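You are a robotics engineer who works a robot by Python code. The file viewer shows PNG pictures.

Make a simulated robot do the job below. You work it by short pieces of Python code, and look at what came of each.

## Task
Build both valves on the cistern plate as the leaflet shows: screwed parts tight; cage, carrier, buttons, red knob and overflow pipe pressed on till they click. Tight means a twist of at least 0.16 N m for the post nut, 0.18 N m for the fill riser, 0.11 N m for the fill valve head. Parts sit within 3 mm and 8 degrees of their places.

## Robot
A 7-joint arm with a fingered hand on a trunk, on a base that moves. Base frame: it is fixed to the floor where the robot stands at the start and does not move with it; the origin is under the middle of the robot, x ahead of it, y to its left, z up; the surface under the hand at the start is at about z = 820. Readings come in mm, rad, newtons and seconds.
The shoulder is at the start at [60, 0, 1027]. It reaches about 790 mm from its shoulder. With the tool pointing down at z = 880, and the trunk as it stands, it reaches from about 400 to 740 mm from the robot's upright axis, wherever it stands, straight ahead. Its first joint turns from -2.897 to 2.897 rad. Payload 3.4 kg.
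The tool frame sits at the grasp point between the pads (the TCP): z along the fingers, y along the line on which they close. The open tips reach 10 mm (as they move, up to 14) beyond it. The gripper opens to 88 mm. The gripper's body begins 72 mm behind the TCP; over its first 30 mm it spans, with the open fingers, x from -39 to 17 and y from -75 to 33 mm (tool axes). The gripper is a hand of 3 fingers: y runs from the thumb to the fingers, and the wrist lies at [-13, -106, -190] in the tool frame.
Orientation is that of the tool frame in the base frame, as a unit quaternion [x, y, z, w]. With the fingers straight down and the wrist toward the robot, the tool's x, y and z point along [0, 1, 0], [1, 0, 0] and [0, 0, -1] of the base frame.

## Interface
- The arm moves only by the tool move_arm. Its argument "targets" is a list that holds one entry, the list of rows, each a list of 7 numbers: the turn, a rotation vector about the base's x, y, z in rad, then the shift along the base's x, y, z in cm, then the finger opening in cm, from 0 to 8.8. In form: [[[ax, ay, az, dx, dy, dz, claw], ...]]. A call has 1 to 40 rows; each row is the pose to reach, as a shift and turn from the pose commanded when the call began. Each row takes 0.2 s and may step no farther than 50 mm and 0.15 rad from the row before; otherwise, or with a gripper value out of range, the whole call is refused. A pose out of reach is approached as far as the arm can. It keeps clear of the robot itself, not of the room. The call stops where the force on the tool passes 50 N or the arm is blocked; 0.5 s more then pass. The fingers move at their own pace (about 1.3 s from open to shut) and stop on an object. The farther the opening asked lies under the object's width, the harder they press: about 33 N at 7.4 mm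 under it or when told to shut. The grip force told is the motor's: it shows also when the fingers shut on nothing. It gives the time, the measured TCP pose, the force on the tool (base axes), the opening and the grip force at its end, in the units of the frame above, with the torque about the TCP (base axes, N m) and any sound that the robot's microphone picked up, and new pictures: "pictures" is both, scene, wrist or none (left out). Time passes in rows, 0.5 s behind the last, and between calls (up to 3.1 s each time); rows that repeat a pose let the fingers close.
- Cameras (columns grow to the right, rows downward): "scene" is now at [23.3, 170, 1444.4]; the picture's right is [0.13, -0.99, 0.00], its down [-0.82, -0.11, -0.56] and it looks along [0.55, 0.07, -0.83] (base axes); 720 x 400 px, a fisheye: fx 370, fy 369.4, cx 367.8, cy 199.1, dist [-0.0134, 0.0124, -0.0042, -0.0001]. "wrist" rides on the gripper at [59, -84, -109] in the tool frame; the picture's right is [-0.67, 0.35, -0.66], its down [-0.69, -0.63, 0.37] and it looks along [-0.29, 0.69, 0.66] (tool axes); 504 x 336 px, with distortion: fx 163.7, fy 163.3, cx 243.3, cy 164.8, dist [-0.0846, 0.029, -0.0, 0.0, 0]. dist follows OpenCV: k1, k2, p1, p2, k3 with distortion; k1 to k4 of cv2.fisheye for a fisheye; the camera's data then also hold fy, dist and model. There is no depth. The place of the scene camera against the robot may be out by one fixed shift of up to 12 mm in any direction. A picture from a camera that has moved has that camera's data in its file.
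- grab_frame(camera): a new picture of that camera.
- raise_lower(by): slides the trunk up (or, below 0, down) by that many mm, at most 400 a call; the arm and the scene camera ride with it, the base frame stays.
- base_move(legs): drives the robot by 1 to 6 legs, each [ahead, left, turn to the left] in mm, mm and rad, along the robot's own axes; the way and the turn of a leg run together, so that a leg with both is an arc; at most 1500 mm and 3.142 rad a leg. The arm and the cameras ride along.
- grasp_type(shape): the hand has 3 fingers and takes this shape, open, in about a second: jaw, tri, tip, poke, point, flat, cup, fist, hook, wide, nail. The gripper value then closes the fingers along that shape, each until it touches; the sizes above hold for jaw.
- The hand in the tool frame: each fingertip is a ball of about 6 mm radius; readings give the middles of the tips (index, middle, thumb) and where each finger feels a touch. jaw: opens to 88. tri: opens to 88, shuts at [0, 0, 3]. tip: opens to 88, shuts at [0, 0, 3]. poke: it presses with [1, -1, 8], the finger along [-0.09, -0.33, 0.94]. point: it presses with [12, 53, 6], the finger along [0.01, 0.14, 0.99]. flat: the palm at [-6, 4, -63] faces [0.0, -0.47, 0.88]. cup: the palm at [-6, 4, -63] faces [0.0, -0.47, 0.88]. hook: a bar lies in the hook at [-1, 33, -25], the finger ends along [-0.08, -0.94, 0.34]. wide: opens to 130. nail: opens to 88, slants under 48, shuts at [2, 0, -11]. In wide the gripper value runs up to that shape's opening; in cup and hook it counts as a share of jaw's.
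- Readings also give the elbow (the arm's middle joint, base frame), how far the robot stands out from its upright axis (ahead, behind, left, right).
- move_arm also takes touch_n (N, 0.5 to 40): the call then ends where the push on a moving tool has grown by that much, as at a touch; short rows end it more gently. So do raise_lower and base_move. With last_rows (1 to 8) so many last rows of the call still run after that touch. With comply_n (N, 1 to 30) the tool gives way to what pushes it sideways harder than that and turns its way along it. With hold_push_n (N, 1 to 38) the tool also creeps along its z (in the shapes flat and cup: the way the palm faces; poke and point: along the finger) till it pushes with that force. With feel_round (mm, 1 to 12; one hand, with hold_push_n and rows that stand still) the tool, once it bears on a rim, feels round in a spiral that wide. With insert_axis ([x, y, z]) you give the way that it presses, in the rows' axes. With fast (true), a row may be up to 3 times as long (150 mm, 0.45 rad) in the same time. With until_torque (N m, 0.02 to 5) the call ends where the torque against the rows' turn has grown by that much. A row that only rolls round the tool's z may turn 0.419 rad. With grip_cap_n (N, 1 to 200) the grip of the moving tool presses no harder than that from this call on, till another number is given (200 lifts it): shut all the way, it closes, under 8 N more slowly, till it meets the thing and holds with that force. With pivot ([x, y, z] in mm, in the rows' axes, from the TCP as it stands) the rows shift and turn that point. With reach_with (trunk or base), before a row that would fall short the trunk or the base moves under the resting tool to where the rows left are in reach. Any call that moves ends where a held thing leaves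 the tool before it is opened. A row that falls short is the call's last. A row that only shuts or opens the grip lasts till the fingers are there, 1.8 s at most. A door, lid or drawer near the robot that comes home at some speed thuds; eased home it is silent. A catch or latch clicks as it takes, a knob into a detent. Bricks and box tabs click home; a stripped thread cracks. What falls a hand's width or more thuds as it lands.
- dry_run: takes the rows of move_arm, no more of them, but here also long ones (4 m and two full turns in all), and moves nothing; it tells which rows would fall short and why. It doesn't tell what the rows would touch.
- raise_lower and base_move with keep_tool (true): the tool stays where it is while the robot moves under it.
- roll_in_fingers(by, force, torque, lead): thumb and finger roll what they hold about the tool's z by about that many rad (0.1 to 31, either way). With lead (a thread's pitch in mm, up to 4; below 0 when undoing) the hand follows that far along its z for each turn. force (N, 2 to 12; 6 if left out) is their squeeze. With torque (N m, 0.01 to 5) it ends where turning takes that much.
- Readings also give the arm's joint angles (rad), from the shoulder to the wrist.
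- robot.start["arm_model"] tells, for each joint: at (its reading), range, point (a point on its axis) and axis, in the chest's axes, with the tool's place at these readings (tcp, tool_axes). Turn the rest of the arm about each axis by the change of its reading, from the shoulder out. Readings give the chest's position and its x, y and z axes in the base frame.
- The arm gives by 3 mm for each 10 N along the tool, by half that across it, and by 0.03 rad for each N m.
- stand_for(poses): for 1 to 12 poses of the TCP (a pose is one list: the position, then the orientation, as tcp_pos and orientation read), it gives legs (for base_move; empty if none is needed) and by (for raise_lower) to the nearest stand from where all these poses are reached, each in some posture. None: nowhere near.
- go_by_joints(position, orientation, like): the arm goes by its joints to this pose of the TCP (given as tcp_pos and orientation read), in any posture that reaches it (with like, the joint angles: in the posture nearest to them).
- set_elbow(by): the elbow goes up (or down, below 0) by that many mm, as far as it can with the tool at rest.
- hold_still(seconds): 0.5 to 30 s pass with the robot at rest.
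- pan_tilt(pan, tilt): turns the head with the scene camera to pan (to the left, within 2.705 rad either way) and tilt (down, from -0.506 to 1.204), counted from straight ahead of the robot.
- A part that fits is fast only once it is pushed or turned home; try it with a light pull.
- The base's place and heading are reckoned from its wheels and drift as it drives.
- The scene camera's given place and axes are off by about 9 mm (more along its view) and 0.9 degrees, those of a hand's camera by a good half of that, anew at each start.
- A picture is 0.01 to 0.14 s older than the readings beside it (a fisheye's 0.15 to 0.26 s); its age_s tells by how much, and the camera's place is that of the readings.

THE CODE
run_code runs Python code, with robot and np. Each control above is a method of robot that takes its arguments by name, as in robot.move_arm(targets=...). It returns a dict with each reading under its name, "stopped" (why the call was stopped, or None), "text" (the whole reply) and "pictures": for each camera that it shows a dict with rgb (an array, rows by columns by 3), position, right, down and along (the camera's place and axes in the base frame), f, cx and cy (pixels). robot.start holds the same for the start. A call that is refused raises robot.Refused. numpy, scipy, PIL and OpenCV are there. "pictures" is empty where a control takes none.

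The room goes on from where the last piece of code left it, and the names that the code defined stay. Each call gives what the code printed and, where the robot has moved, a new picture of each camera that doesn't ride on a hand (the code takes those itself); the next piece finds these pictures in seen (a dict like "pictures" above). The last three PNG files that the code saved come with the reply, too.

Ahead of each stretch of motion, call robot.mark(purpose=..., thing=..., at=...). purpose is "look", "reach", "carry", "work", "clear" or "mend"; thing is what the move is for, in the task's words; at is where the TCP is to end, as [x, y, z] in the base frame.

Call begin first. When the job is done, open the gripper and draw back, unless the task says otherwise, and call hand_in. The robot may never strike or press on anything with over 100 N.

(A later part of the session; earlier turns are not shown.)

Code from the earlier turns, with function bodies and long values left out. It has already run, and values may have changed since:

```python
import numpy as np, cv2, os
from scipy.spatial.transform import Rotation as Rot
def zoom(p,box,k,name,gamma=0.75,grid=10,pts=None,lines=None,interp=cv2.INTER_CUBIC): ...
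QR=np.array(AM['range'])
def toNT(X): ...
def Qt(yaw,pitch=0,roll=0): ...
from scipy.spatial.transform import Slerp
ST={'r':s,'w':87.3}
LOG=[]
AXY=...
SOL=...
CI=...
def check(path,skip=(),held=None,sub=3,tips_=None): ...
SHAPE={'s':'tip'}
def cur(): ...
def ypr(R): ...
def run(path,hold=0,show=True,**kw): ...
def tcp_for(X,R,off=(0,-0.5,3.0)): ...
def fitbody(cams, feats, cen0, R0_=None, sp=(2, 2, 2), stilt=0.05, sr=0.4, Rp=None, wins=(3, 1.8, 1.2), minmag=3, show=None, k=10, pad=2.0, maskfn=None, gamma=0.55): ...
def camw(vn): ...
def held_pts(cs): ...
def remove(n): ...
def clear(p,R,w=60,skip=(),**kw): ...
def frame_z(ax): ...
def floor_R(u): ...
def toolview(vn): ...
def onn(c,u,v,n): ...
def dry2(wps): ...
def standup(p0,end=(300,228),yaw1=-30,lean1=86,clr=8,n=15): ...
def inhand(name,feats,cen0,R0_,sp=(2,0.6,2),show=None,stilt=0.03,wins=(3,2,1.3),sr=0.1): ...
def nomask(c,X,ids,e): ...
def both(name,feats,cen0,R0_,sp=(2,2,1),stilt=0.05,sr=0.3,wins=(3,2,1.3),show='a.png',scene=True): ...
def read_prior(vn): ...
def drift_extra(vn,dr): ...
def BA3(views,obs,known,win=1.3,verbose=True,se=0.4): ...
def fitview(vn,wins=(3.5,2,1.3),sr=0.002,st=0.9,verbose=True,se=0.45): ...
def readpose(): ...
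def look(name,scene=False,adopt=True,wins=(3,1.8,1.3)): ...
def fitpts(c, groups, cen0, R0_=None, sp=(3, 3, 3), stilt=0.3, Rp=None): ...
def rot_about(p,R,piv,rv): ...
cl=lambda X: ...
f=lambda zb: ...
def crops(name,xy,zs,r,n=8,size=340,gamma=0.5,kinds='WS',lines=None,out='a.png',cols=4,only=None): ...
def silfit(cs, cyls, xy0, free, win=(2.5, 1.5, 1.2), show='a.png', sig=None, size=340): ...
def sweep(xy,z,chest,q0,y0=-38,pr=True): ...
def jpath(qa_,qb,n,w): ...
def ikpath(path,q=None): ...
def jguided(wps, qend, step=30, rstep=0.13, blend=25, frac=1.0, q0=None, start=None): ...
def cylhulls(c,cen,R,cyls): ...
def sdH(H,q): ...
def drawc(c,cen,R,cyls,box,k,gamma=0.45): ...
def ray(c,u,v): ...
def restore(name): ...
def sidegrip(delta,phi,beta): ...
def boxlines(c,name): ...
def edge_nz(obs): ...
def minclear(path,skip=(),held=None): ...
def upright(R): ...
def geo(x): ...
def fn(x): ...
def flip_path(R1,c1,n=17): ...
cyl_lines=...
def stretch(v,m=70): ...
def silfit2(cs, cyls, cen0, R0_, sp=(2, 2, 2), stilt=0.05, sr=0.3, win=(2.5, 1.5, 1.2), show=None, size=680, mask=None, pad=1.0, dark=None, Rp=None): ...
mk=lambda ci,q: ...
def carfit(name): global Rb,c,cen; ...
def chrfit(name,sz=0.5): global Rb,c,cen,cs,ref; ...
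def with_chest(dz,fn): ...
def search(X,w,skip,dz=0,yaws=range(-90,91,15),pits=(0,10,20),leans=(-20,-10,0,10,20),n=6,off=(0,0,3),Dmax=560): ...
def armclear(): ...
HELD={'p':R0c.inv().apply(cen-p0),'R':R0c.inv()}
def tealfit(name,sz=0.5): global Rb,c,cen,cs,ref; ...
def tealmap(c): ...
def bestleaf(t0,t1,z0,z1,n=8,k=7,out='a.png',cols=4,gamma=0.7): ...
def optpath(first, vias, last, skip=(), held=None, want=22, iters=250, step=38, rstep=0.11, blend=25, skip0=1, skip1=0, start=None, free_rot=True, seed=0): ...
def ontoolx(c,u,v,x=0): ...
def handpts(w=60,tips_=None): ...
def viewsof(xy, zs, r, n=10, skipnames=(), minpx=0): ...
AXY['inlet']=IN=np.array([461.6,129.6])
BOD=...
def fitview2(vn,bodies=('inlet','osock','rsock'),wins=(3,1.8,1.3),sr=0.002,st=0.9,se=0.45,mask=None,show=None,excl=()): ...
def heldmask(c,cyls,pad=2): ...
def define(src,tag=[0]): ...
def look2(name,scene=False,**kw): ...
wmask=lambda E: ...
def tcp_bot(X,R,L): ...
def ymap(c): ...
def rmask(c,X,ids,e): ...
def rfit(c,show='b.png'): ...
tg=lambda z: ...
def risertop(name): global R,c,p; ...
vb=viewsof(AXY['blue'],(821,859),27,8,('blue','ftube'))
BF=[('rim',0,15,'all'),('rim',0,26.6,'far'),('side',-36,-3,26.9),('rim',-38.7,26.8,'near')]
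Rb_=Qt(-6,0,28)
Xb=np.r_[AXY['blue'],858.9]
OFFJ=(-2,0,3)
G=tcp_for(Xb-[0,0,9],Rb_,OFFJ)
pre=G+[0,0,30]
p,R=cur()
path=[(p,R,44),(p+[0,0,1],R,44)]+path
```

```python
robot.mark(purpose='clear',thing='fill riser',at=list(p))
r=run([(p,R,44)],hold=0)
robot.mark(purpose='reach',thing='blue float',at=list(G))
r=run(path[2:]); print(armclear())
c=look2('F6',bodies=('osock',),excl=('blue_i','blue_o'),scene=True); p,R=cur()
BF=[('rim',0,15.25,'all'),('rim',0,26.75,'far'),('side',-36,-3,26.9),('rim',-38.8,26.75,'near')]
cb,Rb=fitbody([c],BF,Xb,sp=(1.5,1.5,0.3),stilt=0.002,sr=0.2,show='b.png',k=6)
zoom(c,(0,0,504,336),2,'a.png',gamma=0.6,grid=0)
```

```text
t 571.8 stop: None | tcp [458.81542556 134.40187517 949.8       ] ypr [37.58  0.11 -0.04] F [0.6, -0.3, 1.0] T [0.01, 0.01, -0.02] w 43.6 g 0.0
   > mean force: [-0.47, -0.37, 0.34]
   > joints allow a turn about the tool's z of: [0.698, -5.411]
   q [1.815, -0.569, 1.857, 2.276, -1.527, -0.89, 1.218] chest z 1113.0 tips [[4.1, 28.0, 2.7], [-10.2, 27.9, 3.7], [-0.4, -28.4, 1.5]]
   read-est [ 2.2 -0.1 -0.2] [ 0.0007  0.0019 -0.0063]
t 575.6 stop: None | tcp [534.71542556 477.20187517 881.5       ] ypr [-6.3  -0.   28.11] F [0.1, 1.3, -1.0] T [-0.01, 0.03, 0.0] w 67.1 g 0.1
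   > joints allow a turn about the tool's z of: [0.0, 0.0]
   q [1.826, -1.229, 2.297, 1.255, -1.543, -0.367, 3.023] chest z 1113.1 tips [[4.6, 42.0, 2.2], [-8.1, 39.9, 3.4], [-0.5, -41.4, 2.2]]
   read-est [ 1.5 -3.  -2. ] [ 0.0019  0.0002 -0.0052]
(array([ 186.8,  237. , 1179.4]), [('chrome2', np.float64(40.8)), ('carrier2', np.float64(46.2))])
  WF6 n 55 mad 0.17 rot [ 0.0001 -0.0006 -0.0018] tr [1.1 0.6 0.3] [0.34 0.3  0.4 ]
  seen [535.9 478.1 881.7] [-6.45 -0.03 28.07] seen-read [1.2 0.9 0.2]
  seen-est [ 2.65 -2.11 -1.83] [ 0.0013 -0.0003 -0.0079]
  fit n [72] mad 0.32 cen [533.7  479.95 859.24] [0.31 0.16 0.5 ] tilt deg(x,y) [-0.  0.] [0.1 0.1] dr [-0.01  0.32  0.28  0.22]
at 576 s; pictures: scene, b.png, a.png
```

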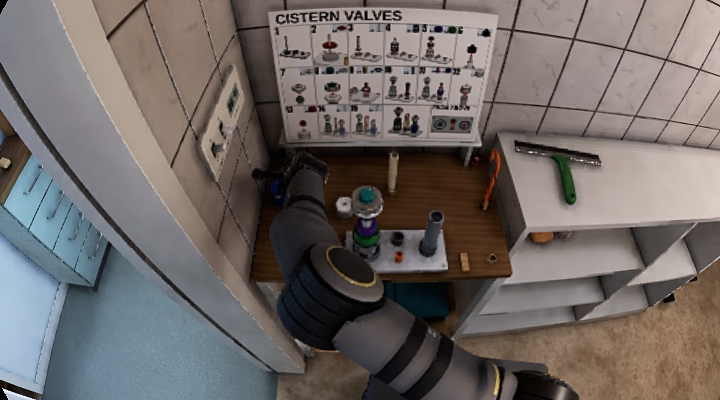

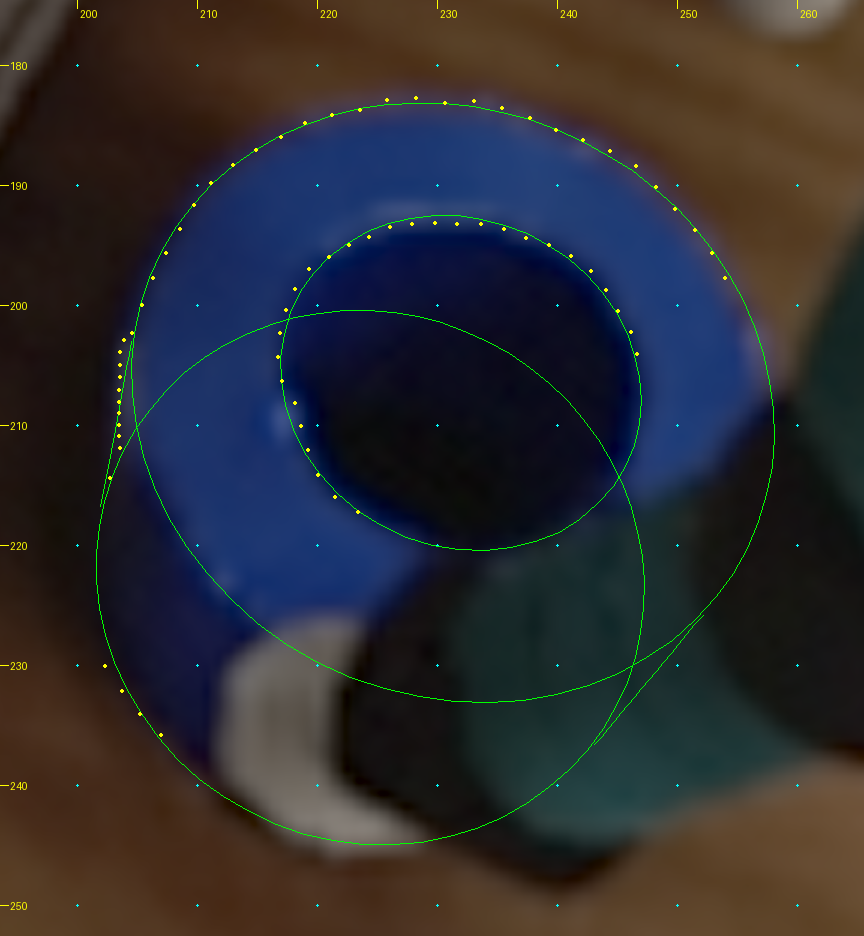

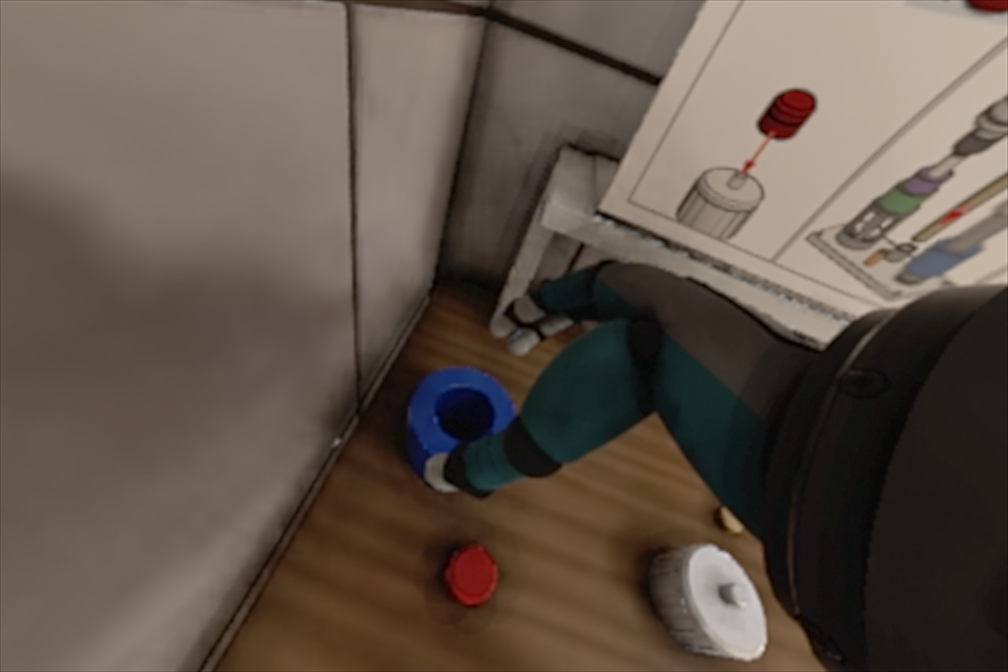

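```python
Xb=np.array([533.5,479.9,858.9]); G=tcp_for(Xb-[0,0,9],Rb_,(-2,-0.3,3))+[-0.5,0,0]
path=[(G+[0,0,z],Rb_,w) for z,w in ((22,70),(12,70),(4,68),(0,68))]
cl_,ok=check(path,skip=('blue',))
if ok:
    r=run(path,hold=1); print(armclear())
    c=look2('G6',bodies=('osock',),excl=('blue_i','blue_o')); p,R=cur()
    cb,Rb=fitbody([c],BF,Xb,sp=(1.5,1.5,0.3),stilt=0.002,sr=0.2,show='b.png',k=6)
    print('in tool',R.inv().apply(cb-[0,0,9]-p).round(2))
```

```text
rows 4 D 505 510 [('wallL', (18.3, 0)), ('ledge', (19.4, 0)), ('chrome2', (19.9, 3)), ('table', (20.5, 3)), ('leaf0', (20.9, 0))] | would fall short: row 1 (row 1: joint 7 at its end (1 is at the shoulder); short by 7.0 mm and 0.017 rad; another posture of the arm reaches the last pose; with reach_with the robot looks for a place from which the rows are in reach)
at 576 s; pictures: scene
```

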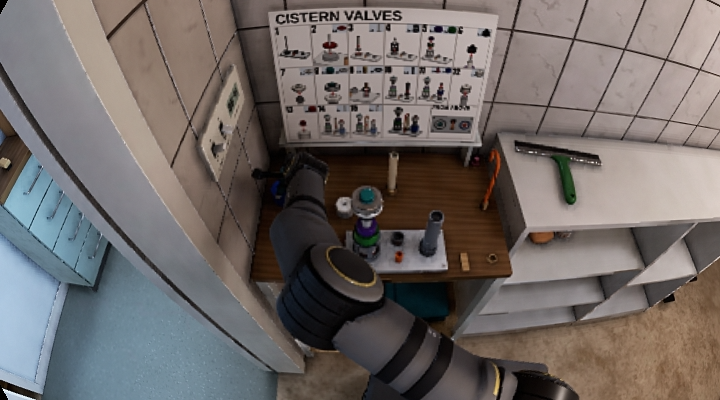

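```python
print(QR)
p,R=cur()
for yaw,pit,lean in [(-6,0,28),(-6,-4,28),(-6,4,28),(-6,8,28),(-2,0,27),(0,0,26),(0,4,26),(0,-4,26),(-6,-8,28),(-4,-6,27)]:
    R_=Qt(yaw,pit,lean); G_=tcp_for(Xb-[0,0,9],R_,(-2,-0.3,3)); sl=Slerp([0,1],Rot.concatenate([R,R_]))
    pa=[(G_+[0,0,z],sl(u),68) for z,u in ((24,.5),(14,1),(4,1),(0,1))]
    print(yaw,pit,lean,clear(G_,R_,68,skip=('blue',),top=2)[0],dry2(pa)[:110])
```

```text
[[-2.86234  2.86234]
 [-1.46608  2.05949]
 [-2.56563  2.56563]
 [ 0.03491  2.56563]
 [-2.86234  2.86234]
 [-2.00713  2.00713]
 [-3.00197  3.00197]]
-6 0 28 [('wallL', 18.4), ('chrome2', 19.7)] would fall short: row 1 (row 1: joint 7 at its end (1 is at the shoulder); short by 6.0 mm and 0.0 rad; anothe
-6 -4 28 [('table', 17.7), ('ledge', 18.6)] would fall short: row 1, 2, 3, 4 (row 1: joint 7 at its end (1 is at the shoulder); short by 6.0 mm and 0.035 
-6 4 28 [('wallL', 17.4), ('chrome2', 19.8)] every row is in reach
-6 8 28 [('wallL', 16.5), ('table', 18.7)] every row is in reach
-2 0 27 [('chrome2', 16.1), ('table', 20.6)] every row is in reach
0 0 26 [('chrome2', 16.0), ('ledge', 19.5)] every row is in reach
0 4 26 [('chrome2', 13.9), ('carrier2', 19.8)] every row is in reach
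0 -4 26 [('ledge', 14.5), ('table', 17.9)] would fall short: row 1, 2, 3, 4 (row 1: joint 7 at its end (1 is at the shoulder); short by 6.0 mm and 0.07 r
-6 -8 28 [('ledge', 14.3), ('table', 14.9)] would fall short: row 1, 2, 3, 4 (row 1: joint 7 at its end (1 is at the shoulder); short by 6.0 mm and 0.07 r
-4 -6 27 [('ledge', 14.8), ('table', 16.4)] would fall short: row 1, 2, 3, 4 (row 1: joint 7 at its end (1 is at the shoulder); short by 6.0 mm and 0.07 r
at 576 s; pictures: scene
```

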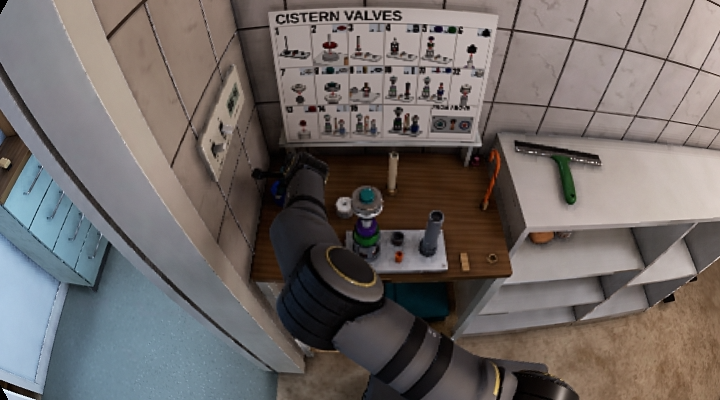

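```python
Rb_=Qt(-2,1,27); G=tcp_for(Xb-[0,0,9],Rb_,(-2,-0.3,3))+[-0.5,0,0]; sl=Slerp([0,1],Rot.concatenate([R,Rb_]))
path=[(G+[0,0,z],sl(u),w) for z,u,w in ((24,.5,70),(14,1,70),(4,1,68),(0,1,68))]
cl_,ok=check(path,skip=('blue',))
if ok:
    r=run(path,hold=1); print(armclear())
    c=look2('G6',bodies=('osock',),excl=('blue_i','blue_o')); p,R=cur()
    cb,Rb=fitbody([c],BF,Xb,sp=(1.5,1.5,0.3),stilt=0.002,sr=0.2,show='b.png',k=6)
    print('in tool',R.inv().apply(cb-[0,0,9]-p).round(2))
```

```text
rows 4 D 505 510 [('chrome2', (15.8, 3)), ('ledge', (19.0, 0)), ('wallL', (19.8, 0)), ('leaf0', (20.7, 0)), ('table', (21.3, 3))] | every row is in reach
t 576.9 stop: None | tcp [532.01542556 481.60187517 854.1       ] ypr [-1.91 -0.82 26.95] F [0.6, 0.2, -0.1] T [0.01, 0.01, 0.03] w 66.8 g 0.0
   > joints allow a turn about the tool's z of: [0.0, 0.0]
   q [1.866, -1.279, 2.353, 1.213, -1.412, -0.351, 2.817] chest z 1113.1 tips [[5.2, 40.1, 2.7], [-8.1, 39.9, 3.4], [-0.5, -41.4, 2.2]]
   read-est [-1.1  1.2  0.6] [-0.0015  0.0029  0.0016]
(array([ 196.5,  240.9, 1164.5]), [('chrome2', np.float64(29.8)), ('carrier2', np.float64(32.7))])
  WG6 n 29 mad 0.31 rot [-0.0008 -0.0008  0.0018] tr [0.5 0.3 1.6] [0.32 0.3  0.56]
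  seen [531.5 483.3 855.8] [-1.87 -0.82 26.96] seen-read [-0.5  1.7  1.7]
  seen-est [-1.64  2.9   2.34] [-0.0013  0.003   0.0022]
  fit n [69] mad 0.21 cen [534.   481.31 859.69] [0.58 0.17 0.75] tilt deg(x,y) [0. 0.] [0.1 0.1] dr [ 0.34 -0.04  0.29  0.61]
in tool [-4.46  2.    3.53]
at 577 s; pictures: scene, b.png
```

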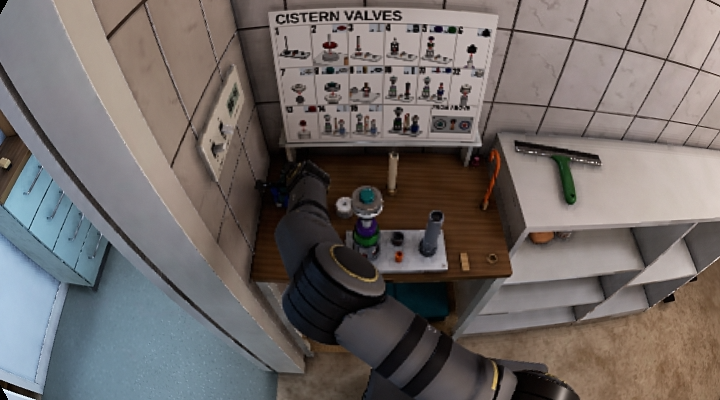

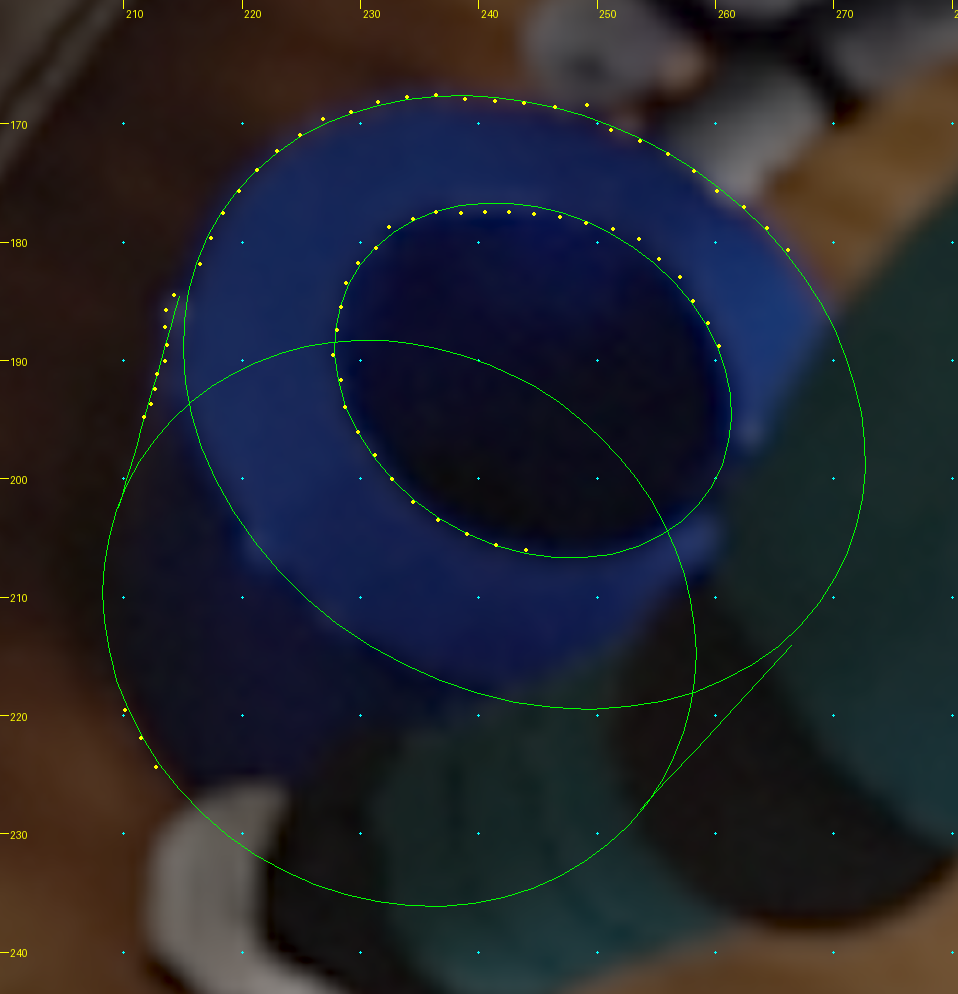

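```python
p,R=cur(); d=R.apply([-2.0,1.6,0]); d[2]=-0.3; p=p+d
r=run([(p,R,62),(p,R,42)],hold=2,grip_cap_n=6)
if r.get('touch') and r['touch'][2] is not None:
    robot.mark(purpose='carry',thing='blue float',at=list(p+[0,0,20]))
    path=[(p+[0,-0.1*z,z],R,42) for z in (3,9,16)]
    if check(path,skip=('blue',))[1]: r=run(path)
c=look2('H6',bodies=('osock',),excl=('blue_i','blue_o')); p,R=cur()
BF=[('rim',0,15.4,'all'),('rim',0,26.8,'far'),('side',-36,-3,27.1),('rim',-38.8,27,'near')]
cb,Rb=fitbody([c],BF,p+R.apply([-2,-0.3,3])+[0,0,9],sp=(1.,0.7,1),stilt=0.04,sr=0.15,show='b.png',k=6,Rp=R)
print('in tool',R.inv().apply(cb-p).round(2),(R.inv()*Rb).apply([0,0,1]).round(3))
```

```text
t 578.7 stop: None | tcp [533.81542556 481.60187517 854.        ] ypr [-2.   -0.8  26.93] F [-0.7, -0.9, 0.4] T [-0.05, 0.0, -0.02] w 46.4 g 6.2
   > mean force: [-0.27, -0.16, 0.07]
   > touch: [[6.0, 25.0, 3.1], [-9.3, 25.4, 3.6], [-0.1, -26.8, 3.5]]
   > joints allow a turn about the tool's z of: [0.0, 0.0]
   q [1.871, -1.283, 2.349, 1.206, -1.417, -0.354, 2.822] chest z 1113.1 tips [[4.7, 28.6, 3.0], [-10.0, 28.9, 3.2], [0.0, -30.9, 2.8]]
   read-est [ 0.4 -0.2 -1.5] [-0.0005  0.0002 -0.0022]
rows 3 D 508 511 [('chrome2', (18.1, 0)), ('leaf0', (20.9, 2)), ('wallL', (21.0, 0)), ('ledge', (21.0, 0)), ('table', (24.0, 0))] | every row is in reach
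t 579.9 stop: None | tcp [534.51542556 479.20187517 869.3       ] ypr [-2.   -0.8  26.93] F [-1.0, 0.3, -0.4] T [0.02, -0.02, 0.0] w 46.4 g 5.9
   > touch: [[4.9, 24.6, 3.4], [-8.4, 24.8, 2.7], [-0.3, -26.7, 1.4]]
   > joints allow a turn about the tool's z of: [0.0, 0.0]
   q [1.854, -1.246, 2.328, 1.239, -1.442, -0.375, 2.838] chest z 1113.1 tips [[4.7, 28.6, 3.0], [-8.3, 29.0, 2.9], [-0.1, -30.7, 2.9]]
   read-est [ 1.1 -1.  -2.2] [-0.0005  0.0002 -0.0022]
  WH6 n 46 mad 0.2 rot [ 0.     -0.0003 -0.0013] tr [0.8 0.  0.5] [0.32 0.28 0.41]
  seen [534.2 479.4 869.4] [-2.08 -0.78 27.02] seen-read [-0.3  0.2  0.1]
  seen-est [ 0.81 -0.8  -2.15] [ 0.001   0.0008 -0.0036]
  fit n [83] mad 0.19 cen [534.56 477.72 874.13] [0.35 0.16 0.47] tilt deg(x,y) [ 1.1 -1.1] [0.4 0.4] dr [-0.02 -0.03  0.22 -0.18]
in tool [ 0.63  0.07 -5.01] [ 0.434  0.028 -0.901]
at 580 s; pictures: scene, b.png
```

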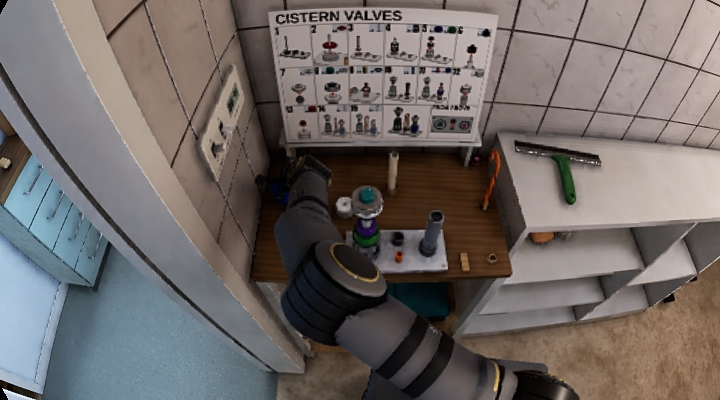

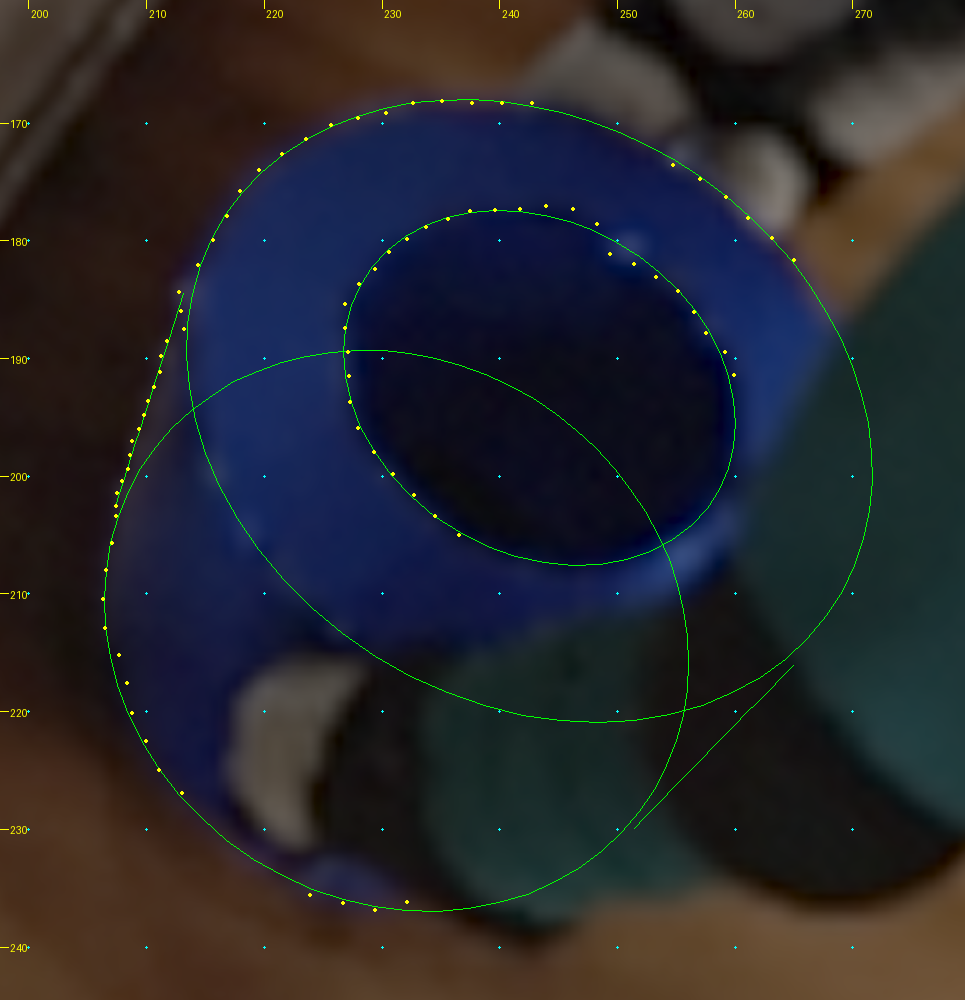

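```python
remove('blue'); HELD['p']=R.inv().apply(cb-p); HELD['R']=R.inv()*Rb; LB=38.8
hp=held_pts([(26.9,-LB,0)])
R2=upright(Qt(20,1,27)); print(ypr(R2))
pre=tcp_bot(np.r_[IN,958+7],R2,LB); end=tcp_bot(np.r_[IN,851],R2,LB)
print(clear(pre,R2,46,top=3),clear(end,R2,46,top=3))
y0=ypr(R2)
path=optpath([(p+[-2,-8,25],R,42)],[([515,400,955],(-2,1,27),42),([525,290,1020],(5,1,27),42),([500,180,1025],(15,1,27),42)],[(pre+[4,6,8],R2,42),(pre,R2,42)],held=hp,want=20,step=28,skip0=0,skip1=3,iters=260,free_rot=False)
print(check(path,held=hp)); print([clear(*a,top=1,held=hp)[0][0] for a in path])
print(dry2(path+[(pre*(1-u)+end*u,R2,42) for u in np.linspace(0,1,5)[1:]]))
```

```text
[20.03 -1.62 25.72]
([('riser2', 32.9), ('carrier2', 82.8), ('chrome2', 85.0)], 324) ([('riser2', -0.6), ('yellow2', 20.7), ('inlet', 26.4)], 327)
  vias [[522.0, 387.0, 951.0, 6.0, 1.0, 27.0], [513.0, 252.0, 988.0, 11.0, 1.0, 27.0], [494.0, 202.0, 1001.0, 11.0, 1.0, 27.0]] min clear 20.0 len 464
rows 16 D 324 506 [('riser2', (11.9, 13)), ('table', (18.4, 0)), ('ledge', (20.0, 1)), ('leaf0', (20.7, 0)), ('chrome2', (21.6, 5))] | every row is in reach
(11.9, True)
[('ledge', 21.5), ('ledge', 20.0), ('chrome2', 22.2), ('teal2', 24.3), ('chrome2', 23.4), ('chrome2', 23.2), ('teal2', 28.9), ('carrier2', 32.0), ('carrier2', 24.1), ('carrier2', 22.5), ('carrier2', 24.6), ('carrier2', 28.6), ('riser2', 17.2), ('riser2', 12.6), ('riser2', 12.7), ('riser2', 12.6)]
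every row is in reach
at 580 s; pictures: scene
```

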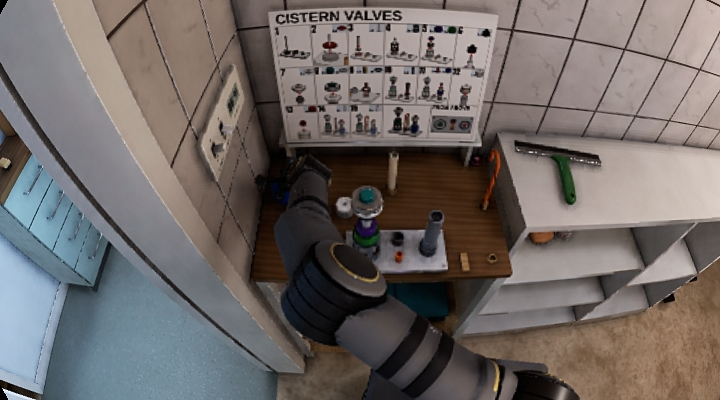

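```python
print([round(float((a+b.apply(HELD['p']))[2]-LB)) for a,b,_ in path])
robot.mark(purpose='carry',thing='blue float',at=list(pre))
r=run(path,hold=1); print(armclear())
m0=heldmask(camw('WH6'),[(26.9,-LB,0)],2.5)
BOD['riser2']=[('side',855,955,14.7)]
c=look2('I6',excl=('ovf_i','inlet_i'),mask=m0,bodies=('osock','rsock','riser2'),scene=True,show='a.png'); p,R=cur()
def bfit(c):
    p,R=c['pose']
    cb,Rb=fitbody([c],BF,p+R.apply(HELD['p']),R*HELD['R'],sp=(0.6,0.5,0.5),stilt=0.03,sr=0.1,show='b.png',k=6,Rp=R)
    print('in tool',R.inv().apply(cb-p).round(2),(R.inv()*Rb).apply([0,0,1]).round(3),'top',(cb-[*IN,0]).round(2),'bottom',(cb-Rb.apply([0,0,LB])-[*IN,0]).round(2)); return cb,Rb
cb,Rb=bfit(c)
zoom(c,(180,160,280,290),8,'c.png',gamma=0.6,lines=cyl_lines(c,np.r_[IN,958],Rot.identity(),[(14.7,-0.1,0),(11,-0.1,0),(18.8,-122.7,-108.7)]))
```

```text
[850, 869, 885, 900, 914, 923, 931, 938, 945, 952, 959, 965, 969, 971, 970, 965]
t 583.7 stop: None | tcp [ 458.91542556  131.20187517 1001.        ] ypr [20.12 -1.64 25.77] F [0.1, 0.8, -0.9] T [-0.01, 0.0, 0.02] w 46.3 g 6.2
   > touch: [[4.7, 24.4, 2.7], [-9.2, 24.5, 3.4], [0.3, -27.0, 1.4]]
   > joints allow a turn about the tool's z of: [0.873, -1.92]
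   q [1.997, -0.518, 1.843, 2.201, -1.607, -1.166, 1.677] chest z 1112.2 tips [[4.7, 28.6, 3.0], [-8.3, 29.0, 2.9], [-0.1, -30.7, 2.9]]
   read-est [-1.9  0.2  2. ] [0.0008 0.0001 0.0015]
(array([ 185. ,  114.1, 1333.7]), [('riser2', np.float64(204.8)), ('hookbase', np.float64(229.5))])
  WI6 n 166 mad 0.27 rot [ 0.0012  0.0005 -0.0018] tr [ 0.7 -0.7 -1.5] [0.47 0.39 0.44]
  seen [459.5 130.9 999.3] [20.06 -1.63 25.82] seen-read [ 0.6 -0.3 -1.7]
  seen-est [-1.29 -0.11  0.29] [0.0015 0.0006 0.0005]
  fit n [81] mad 0.21 cen [ 460.94  129.71 1003.72] [0.27 0.24 0.38] tilt deg(x,y) [ 0.2 -0.4] [0.4 0.5] dr [-0.03 -0.06  0.11 -0.15]
in tool [ 0.33  0.7  -4.72] [ 0.428  0.027 -0.903] top [  -0.66    0.11 1003.72] bottom [ -0.78   0.39 964.92]
at 584 s; pictures: scene, a.png, b.png, c.png
```

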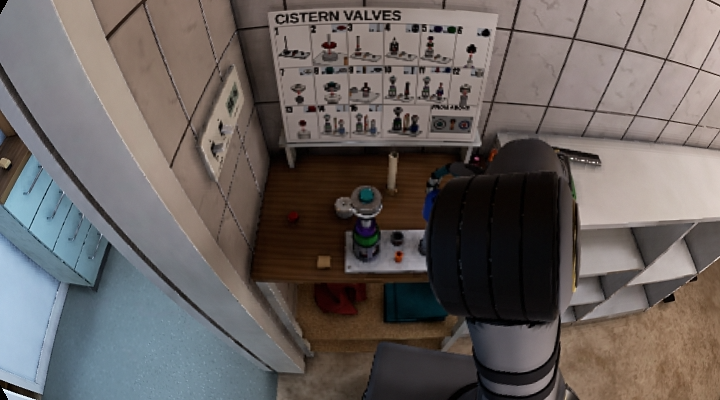

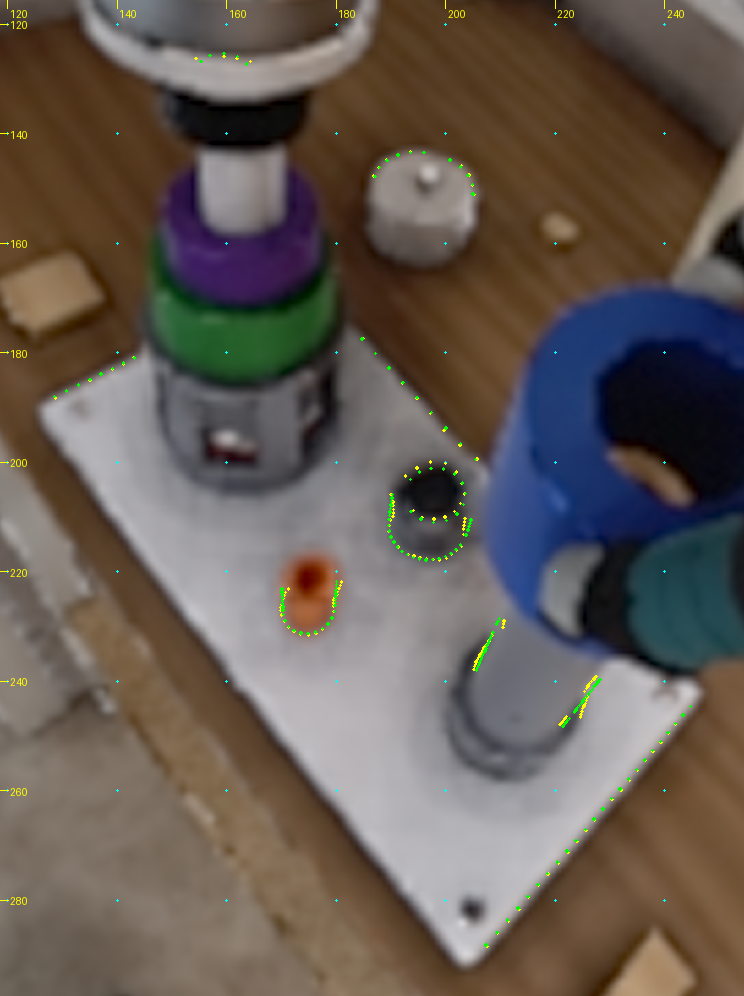

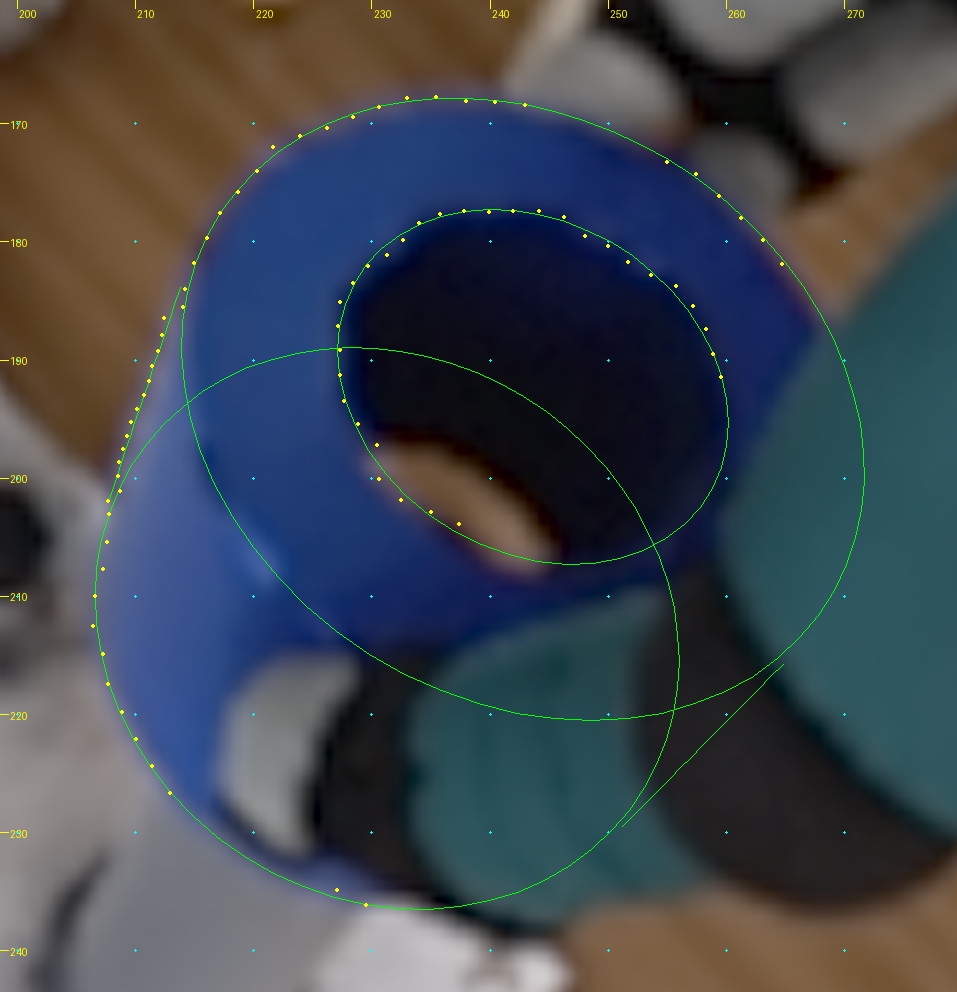

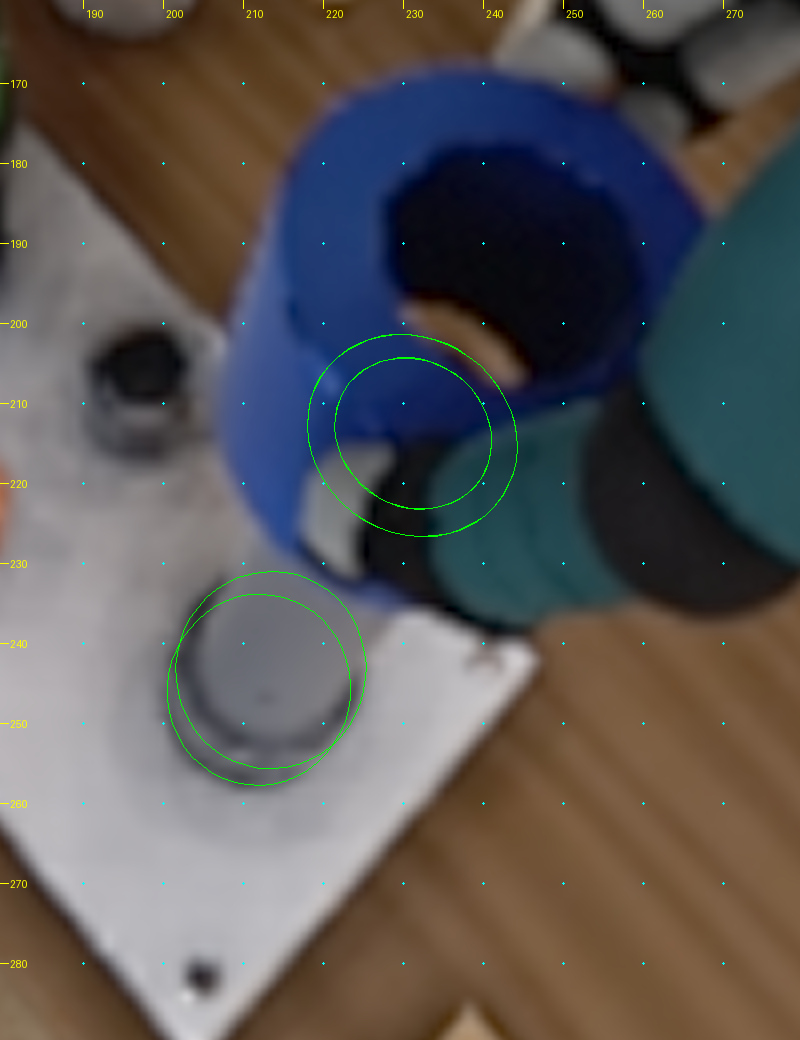

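```python
HELD['p']=R.inv().apply(cb-p); HELD['R']=R.inv()*Rb
p,R=cur(); d=np.array([0.4,-0.4,0])
path=[(p+d+[0,0,-z],R,42) for z in [2,4,5.5,7,8.5,10,12,15,19,24]]
r=run(path,touch_n=3.2)
c=look2('J6',excl=('ovf_i','inlet_i'),mask=m0,bodies=('osock','rsock','riser2')); p,R=cur()
cb,Rb=bfit(c)
```

```text
t 586.2 stop: None | tcp [459.71542556 130.60187517 976.8       ] ypr [20.05 -1.46 25.8 ] F [0.6, 0.3, -0.9] T [0.0, 0.02, 0.02] w 46.0 g 6.0
   > touch: [[6.1, 24.5, 3.1], [-8.9, 24.8, 4.1], [-0.2, -26.9, 1.7]]
   > joints allow a turn about the tool's z of: [1.047, -1.92]
   q [2.075, -0.585, 1.927, 2.21, -1.525, -1.182, 1.604] chest z 1112.3 tips [[4.7, 28.6, 3.0], [-8.3, 29.0, 2.9], [-0.1, -30.7, 2.9]]
   read-est [-0.2  0.1  1.5] [-0.0019  0.0023 -0.0001]
  WJ6 n 131 mad 0.27 rot [ 0.0007  0.0003 -0.001 ] tr [ 0.8 -1.  -1.3] [0.44 0.41 0.43]
  seen [460.8 130.  975.1] [20.01 -1.52 25.85] seen-read [ 1.1 -0.6 -1.7]
  seen-est [ 0.94 -0.47 -0.25] [-0.0007  0.002  -0.0007]
  fit n [75] mad 0.2 cen [462.42 128.49 979.22] [0.21 0.19 0.32] tilt deg(x,y) [ 0.7 -3.9] [0.5 0.4] dr [-0.01 -0.03  0.01  0.02]
in tool [-0.1   0.62 -4.67] [ 0.377  0.    -0.926] top [  0.82  -1.11 979.22] bottom [  0.34   1.53 940.52]
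at 586 s; pictures: scene, b.png
```

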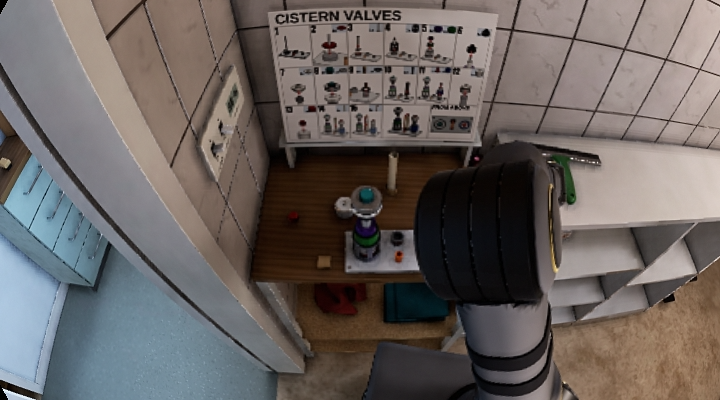

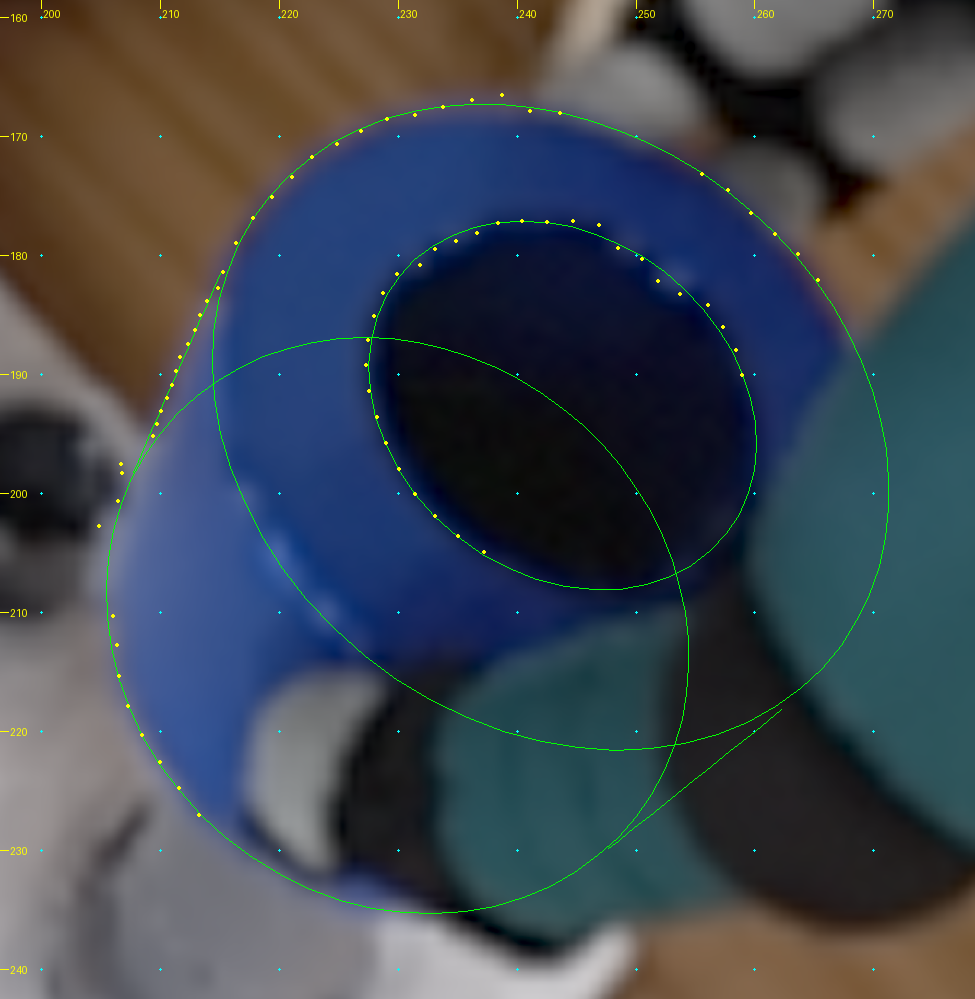

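```python
p,R=cur(); d=np.array([-0.7,1.1,0])
path=[(p+d+[0,0,-z],R,42) for z in list(np.arange(2,88,5.))+[89,90.5]]
r=run(path,touch_n=4.5)
c=look2('K6',excl=('ovf_i','inlet_i'),mask=m0,bodies=('osock','rsock')); p,R=cur()
print((p+R.apply(HELD['p'])-[*IN,0]).round(1))
zoom(c,(180,130,320,260),7,'c.png',gamma=0.6,lines=cyl_lines(c,np.r_[IN,958],Rot.identity(),[(14.7,-0.1,0)]))
```

```text
t 591.1 stop: stopped in row 20: the force on the tool changed by as much as was asked; the commanded pose now lies on the row's line, as far along as the tool got | tcp [460.11542556 133.20187517 888.1       ] ypr [20.15 -1.49 25.81] F [-0.1, 0.9, 2.2] T [-0.04, 0.03, 0.01] w 46.1 g 6.4
   > touch: [[6.2, 24.4, 3.1], [-8.3, 24.9, 2.9], [1.1, -25.5, 2.6]]
   > joints allow a turn about the tool's z of: [1.047, -5.061]
   > stopped in row 20: the force on the tool changed by as much as was asked; the commanded pose now lies on the row's line, as far along as the tool got
   q [2.267, -0.852, 2.187, 2.189, -1.237, -1.234, 1.381] chest z 1112.2 tips [[4.7, 28.6, 3.0], [-8.3, 29.0, 2.9], [1.1, -30.7, 2.0]]
  WK6 n 113 mad 0.21 rot [ 0.0016  0.0007 -0.0006] tr [ 0.8 -1.4 -1. ] [0.32 0.28 0.3 ]
  seen [460.6 132.  886.4] [20.12 -1.51 25.88] seen-read [ 0.5 -1.2 -1.7]
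  seen-est [ 0.53 -1.16 -1.72] [ 0.0011  0.0003 -0.0004]
[  0.5   1.3 890.8]
at 591 s; pictures: scene, c.png
```

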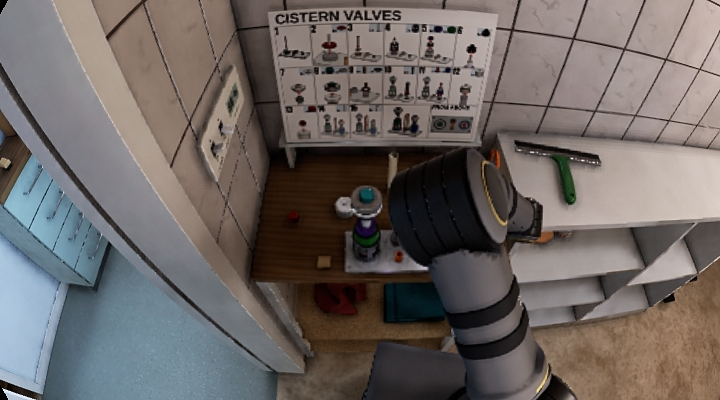

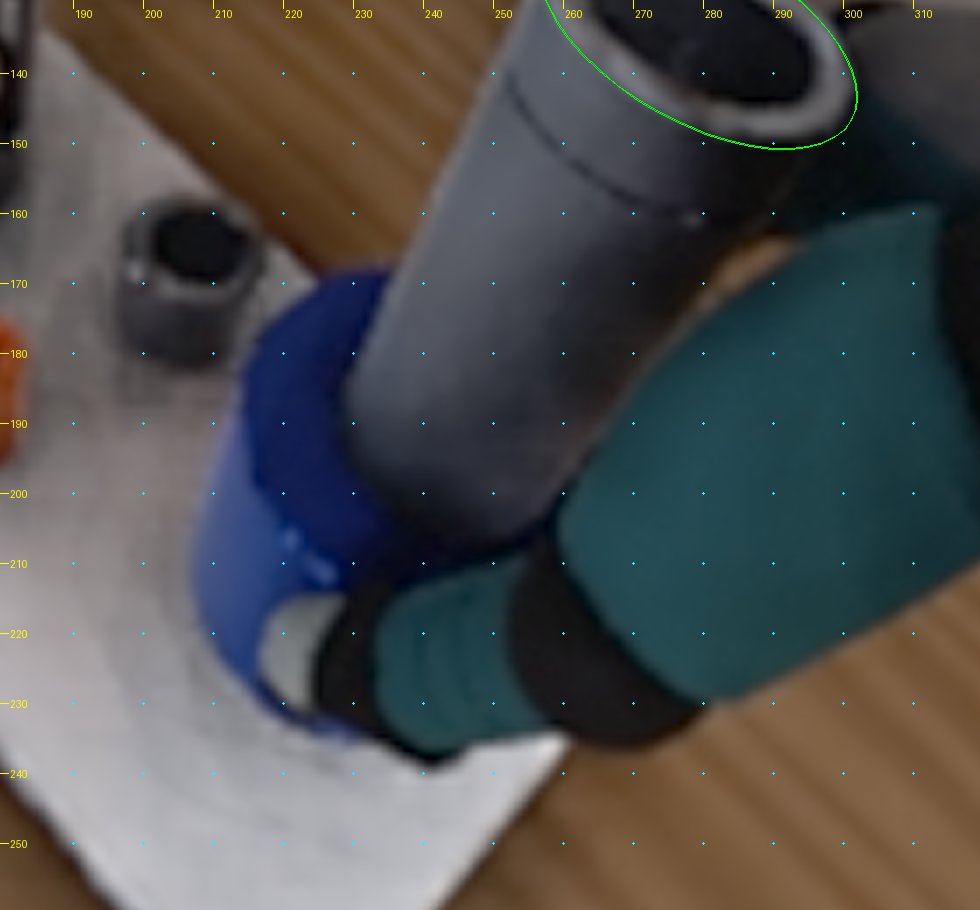

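```python
AXY['blue2']=IN.copy(); SOL['blue2']=[(26.9,851,890.7)]
print(toNT(np.r_[AXY['pink'],820]))
vp=viewsof(AXY['pink'],(822,846),10,16,('pink','ftube','hookbase')); print(vp)
crops('xx',AXY['pink'],(812,862),24,n=12,size=340,cols=4,gamma=0.45,out='a.png',only=vp[:12])
crops('xx',AXY['pink'],(812,862),24,n=8,size=340,cols=4,gamma=0.45,out='b.png',kinds='S')
bestleaf(-30,60,1040,1150,n=3,k=6,cols=3,out='c.png')
```

```text
[ 732.47880282 -130.15661497  820.        ]
['WI3', 'WH3', 'WJ3', 'WG3', 'WL3', 'WM3', 'WO3', 'WK3', 'WM2', 'WL2', 'WE3', 'WU2', 'WE6', 'WZ5', 'WT2', 'WA6']
[(7719.741234032088, 'WD6'), (6816.374009598454, 'WI6'), (5701.55644316267, 'WA')]
at 591 s; pictures: a.png, b.png, c.png
```

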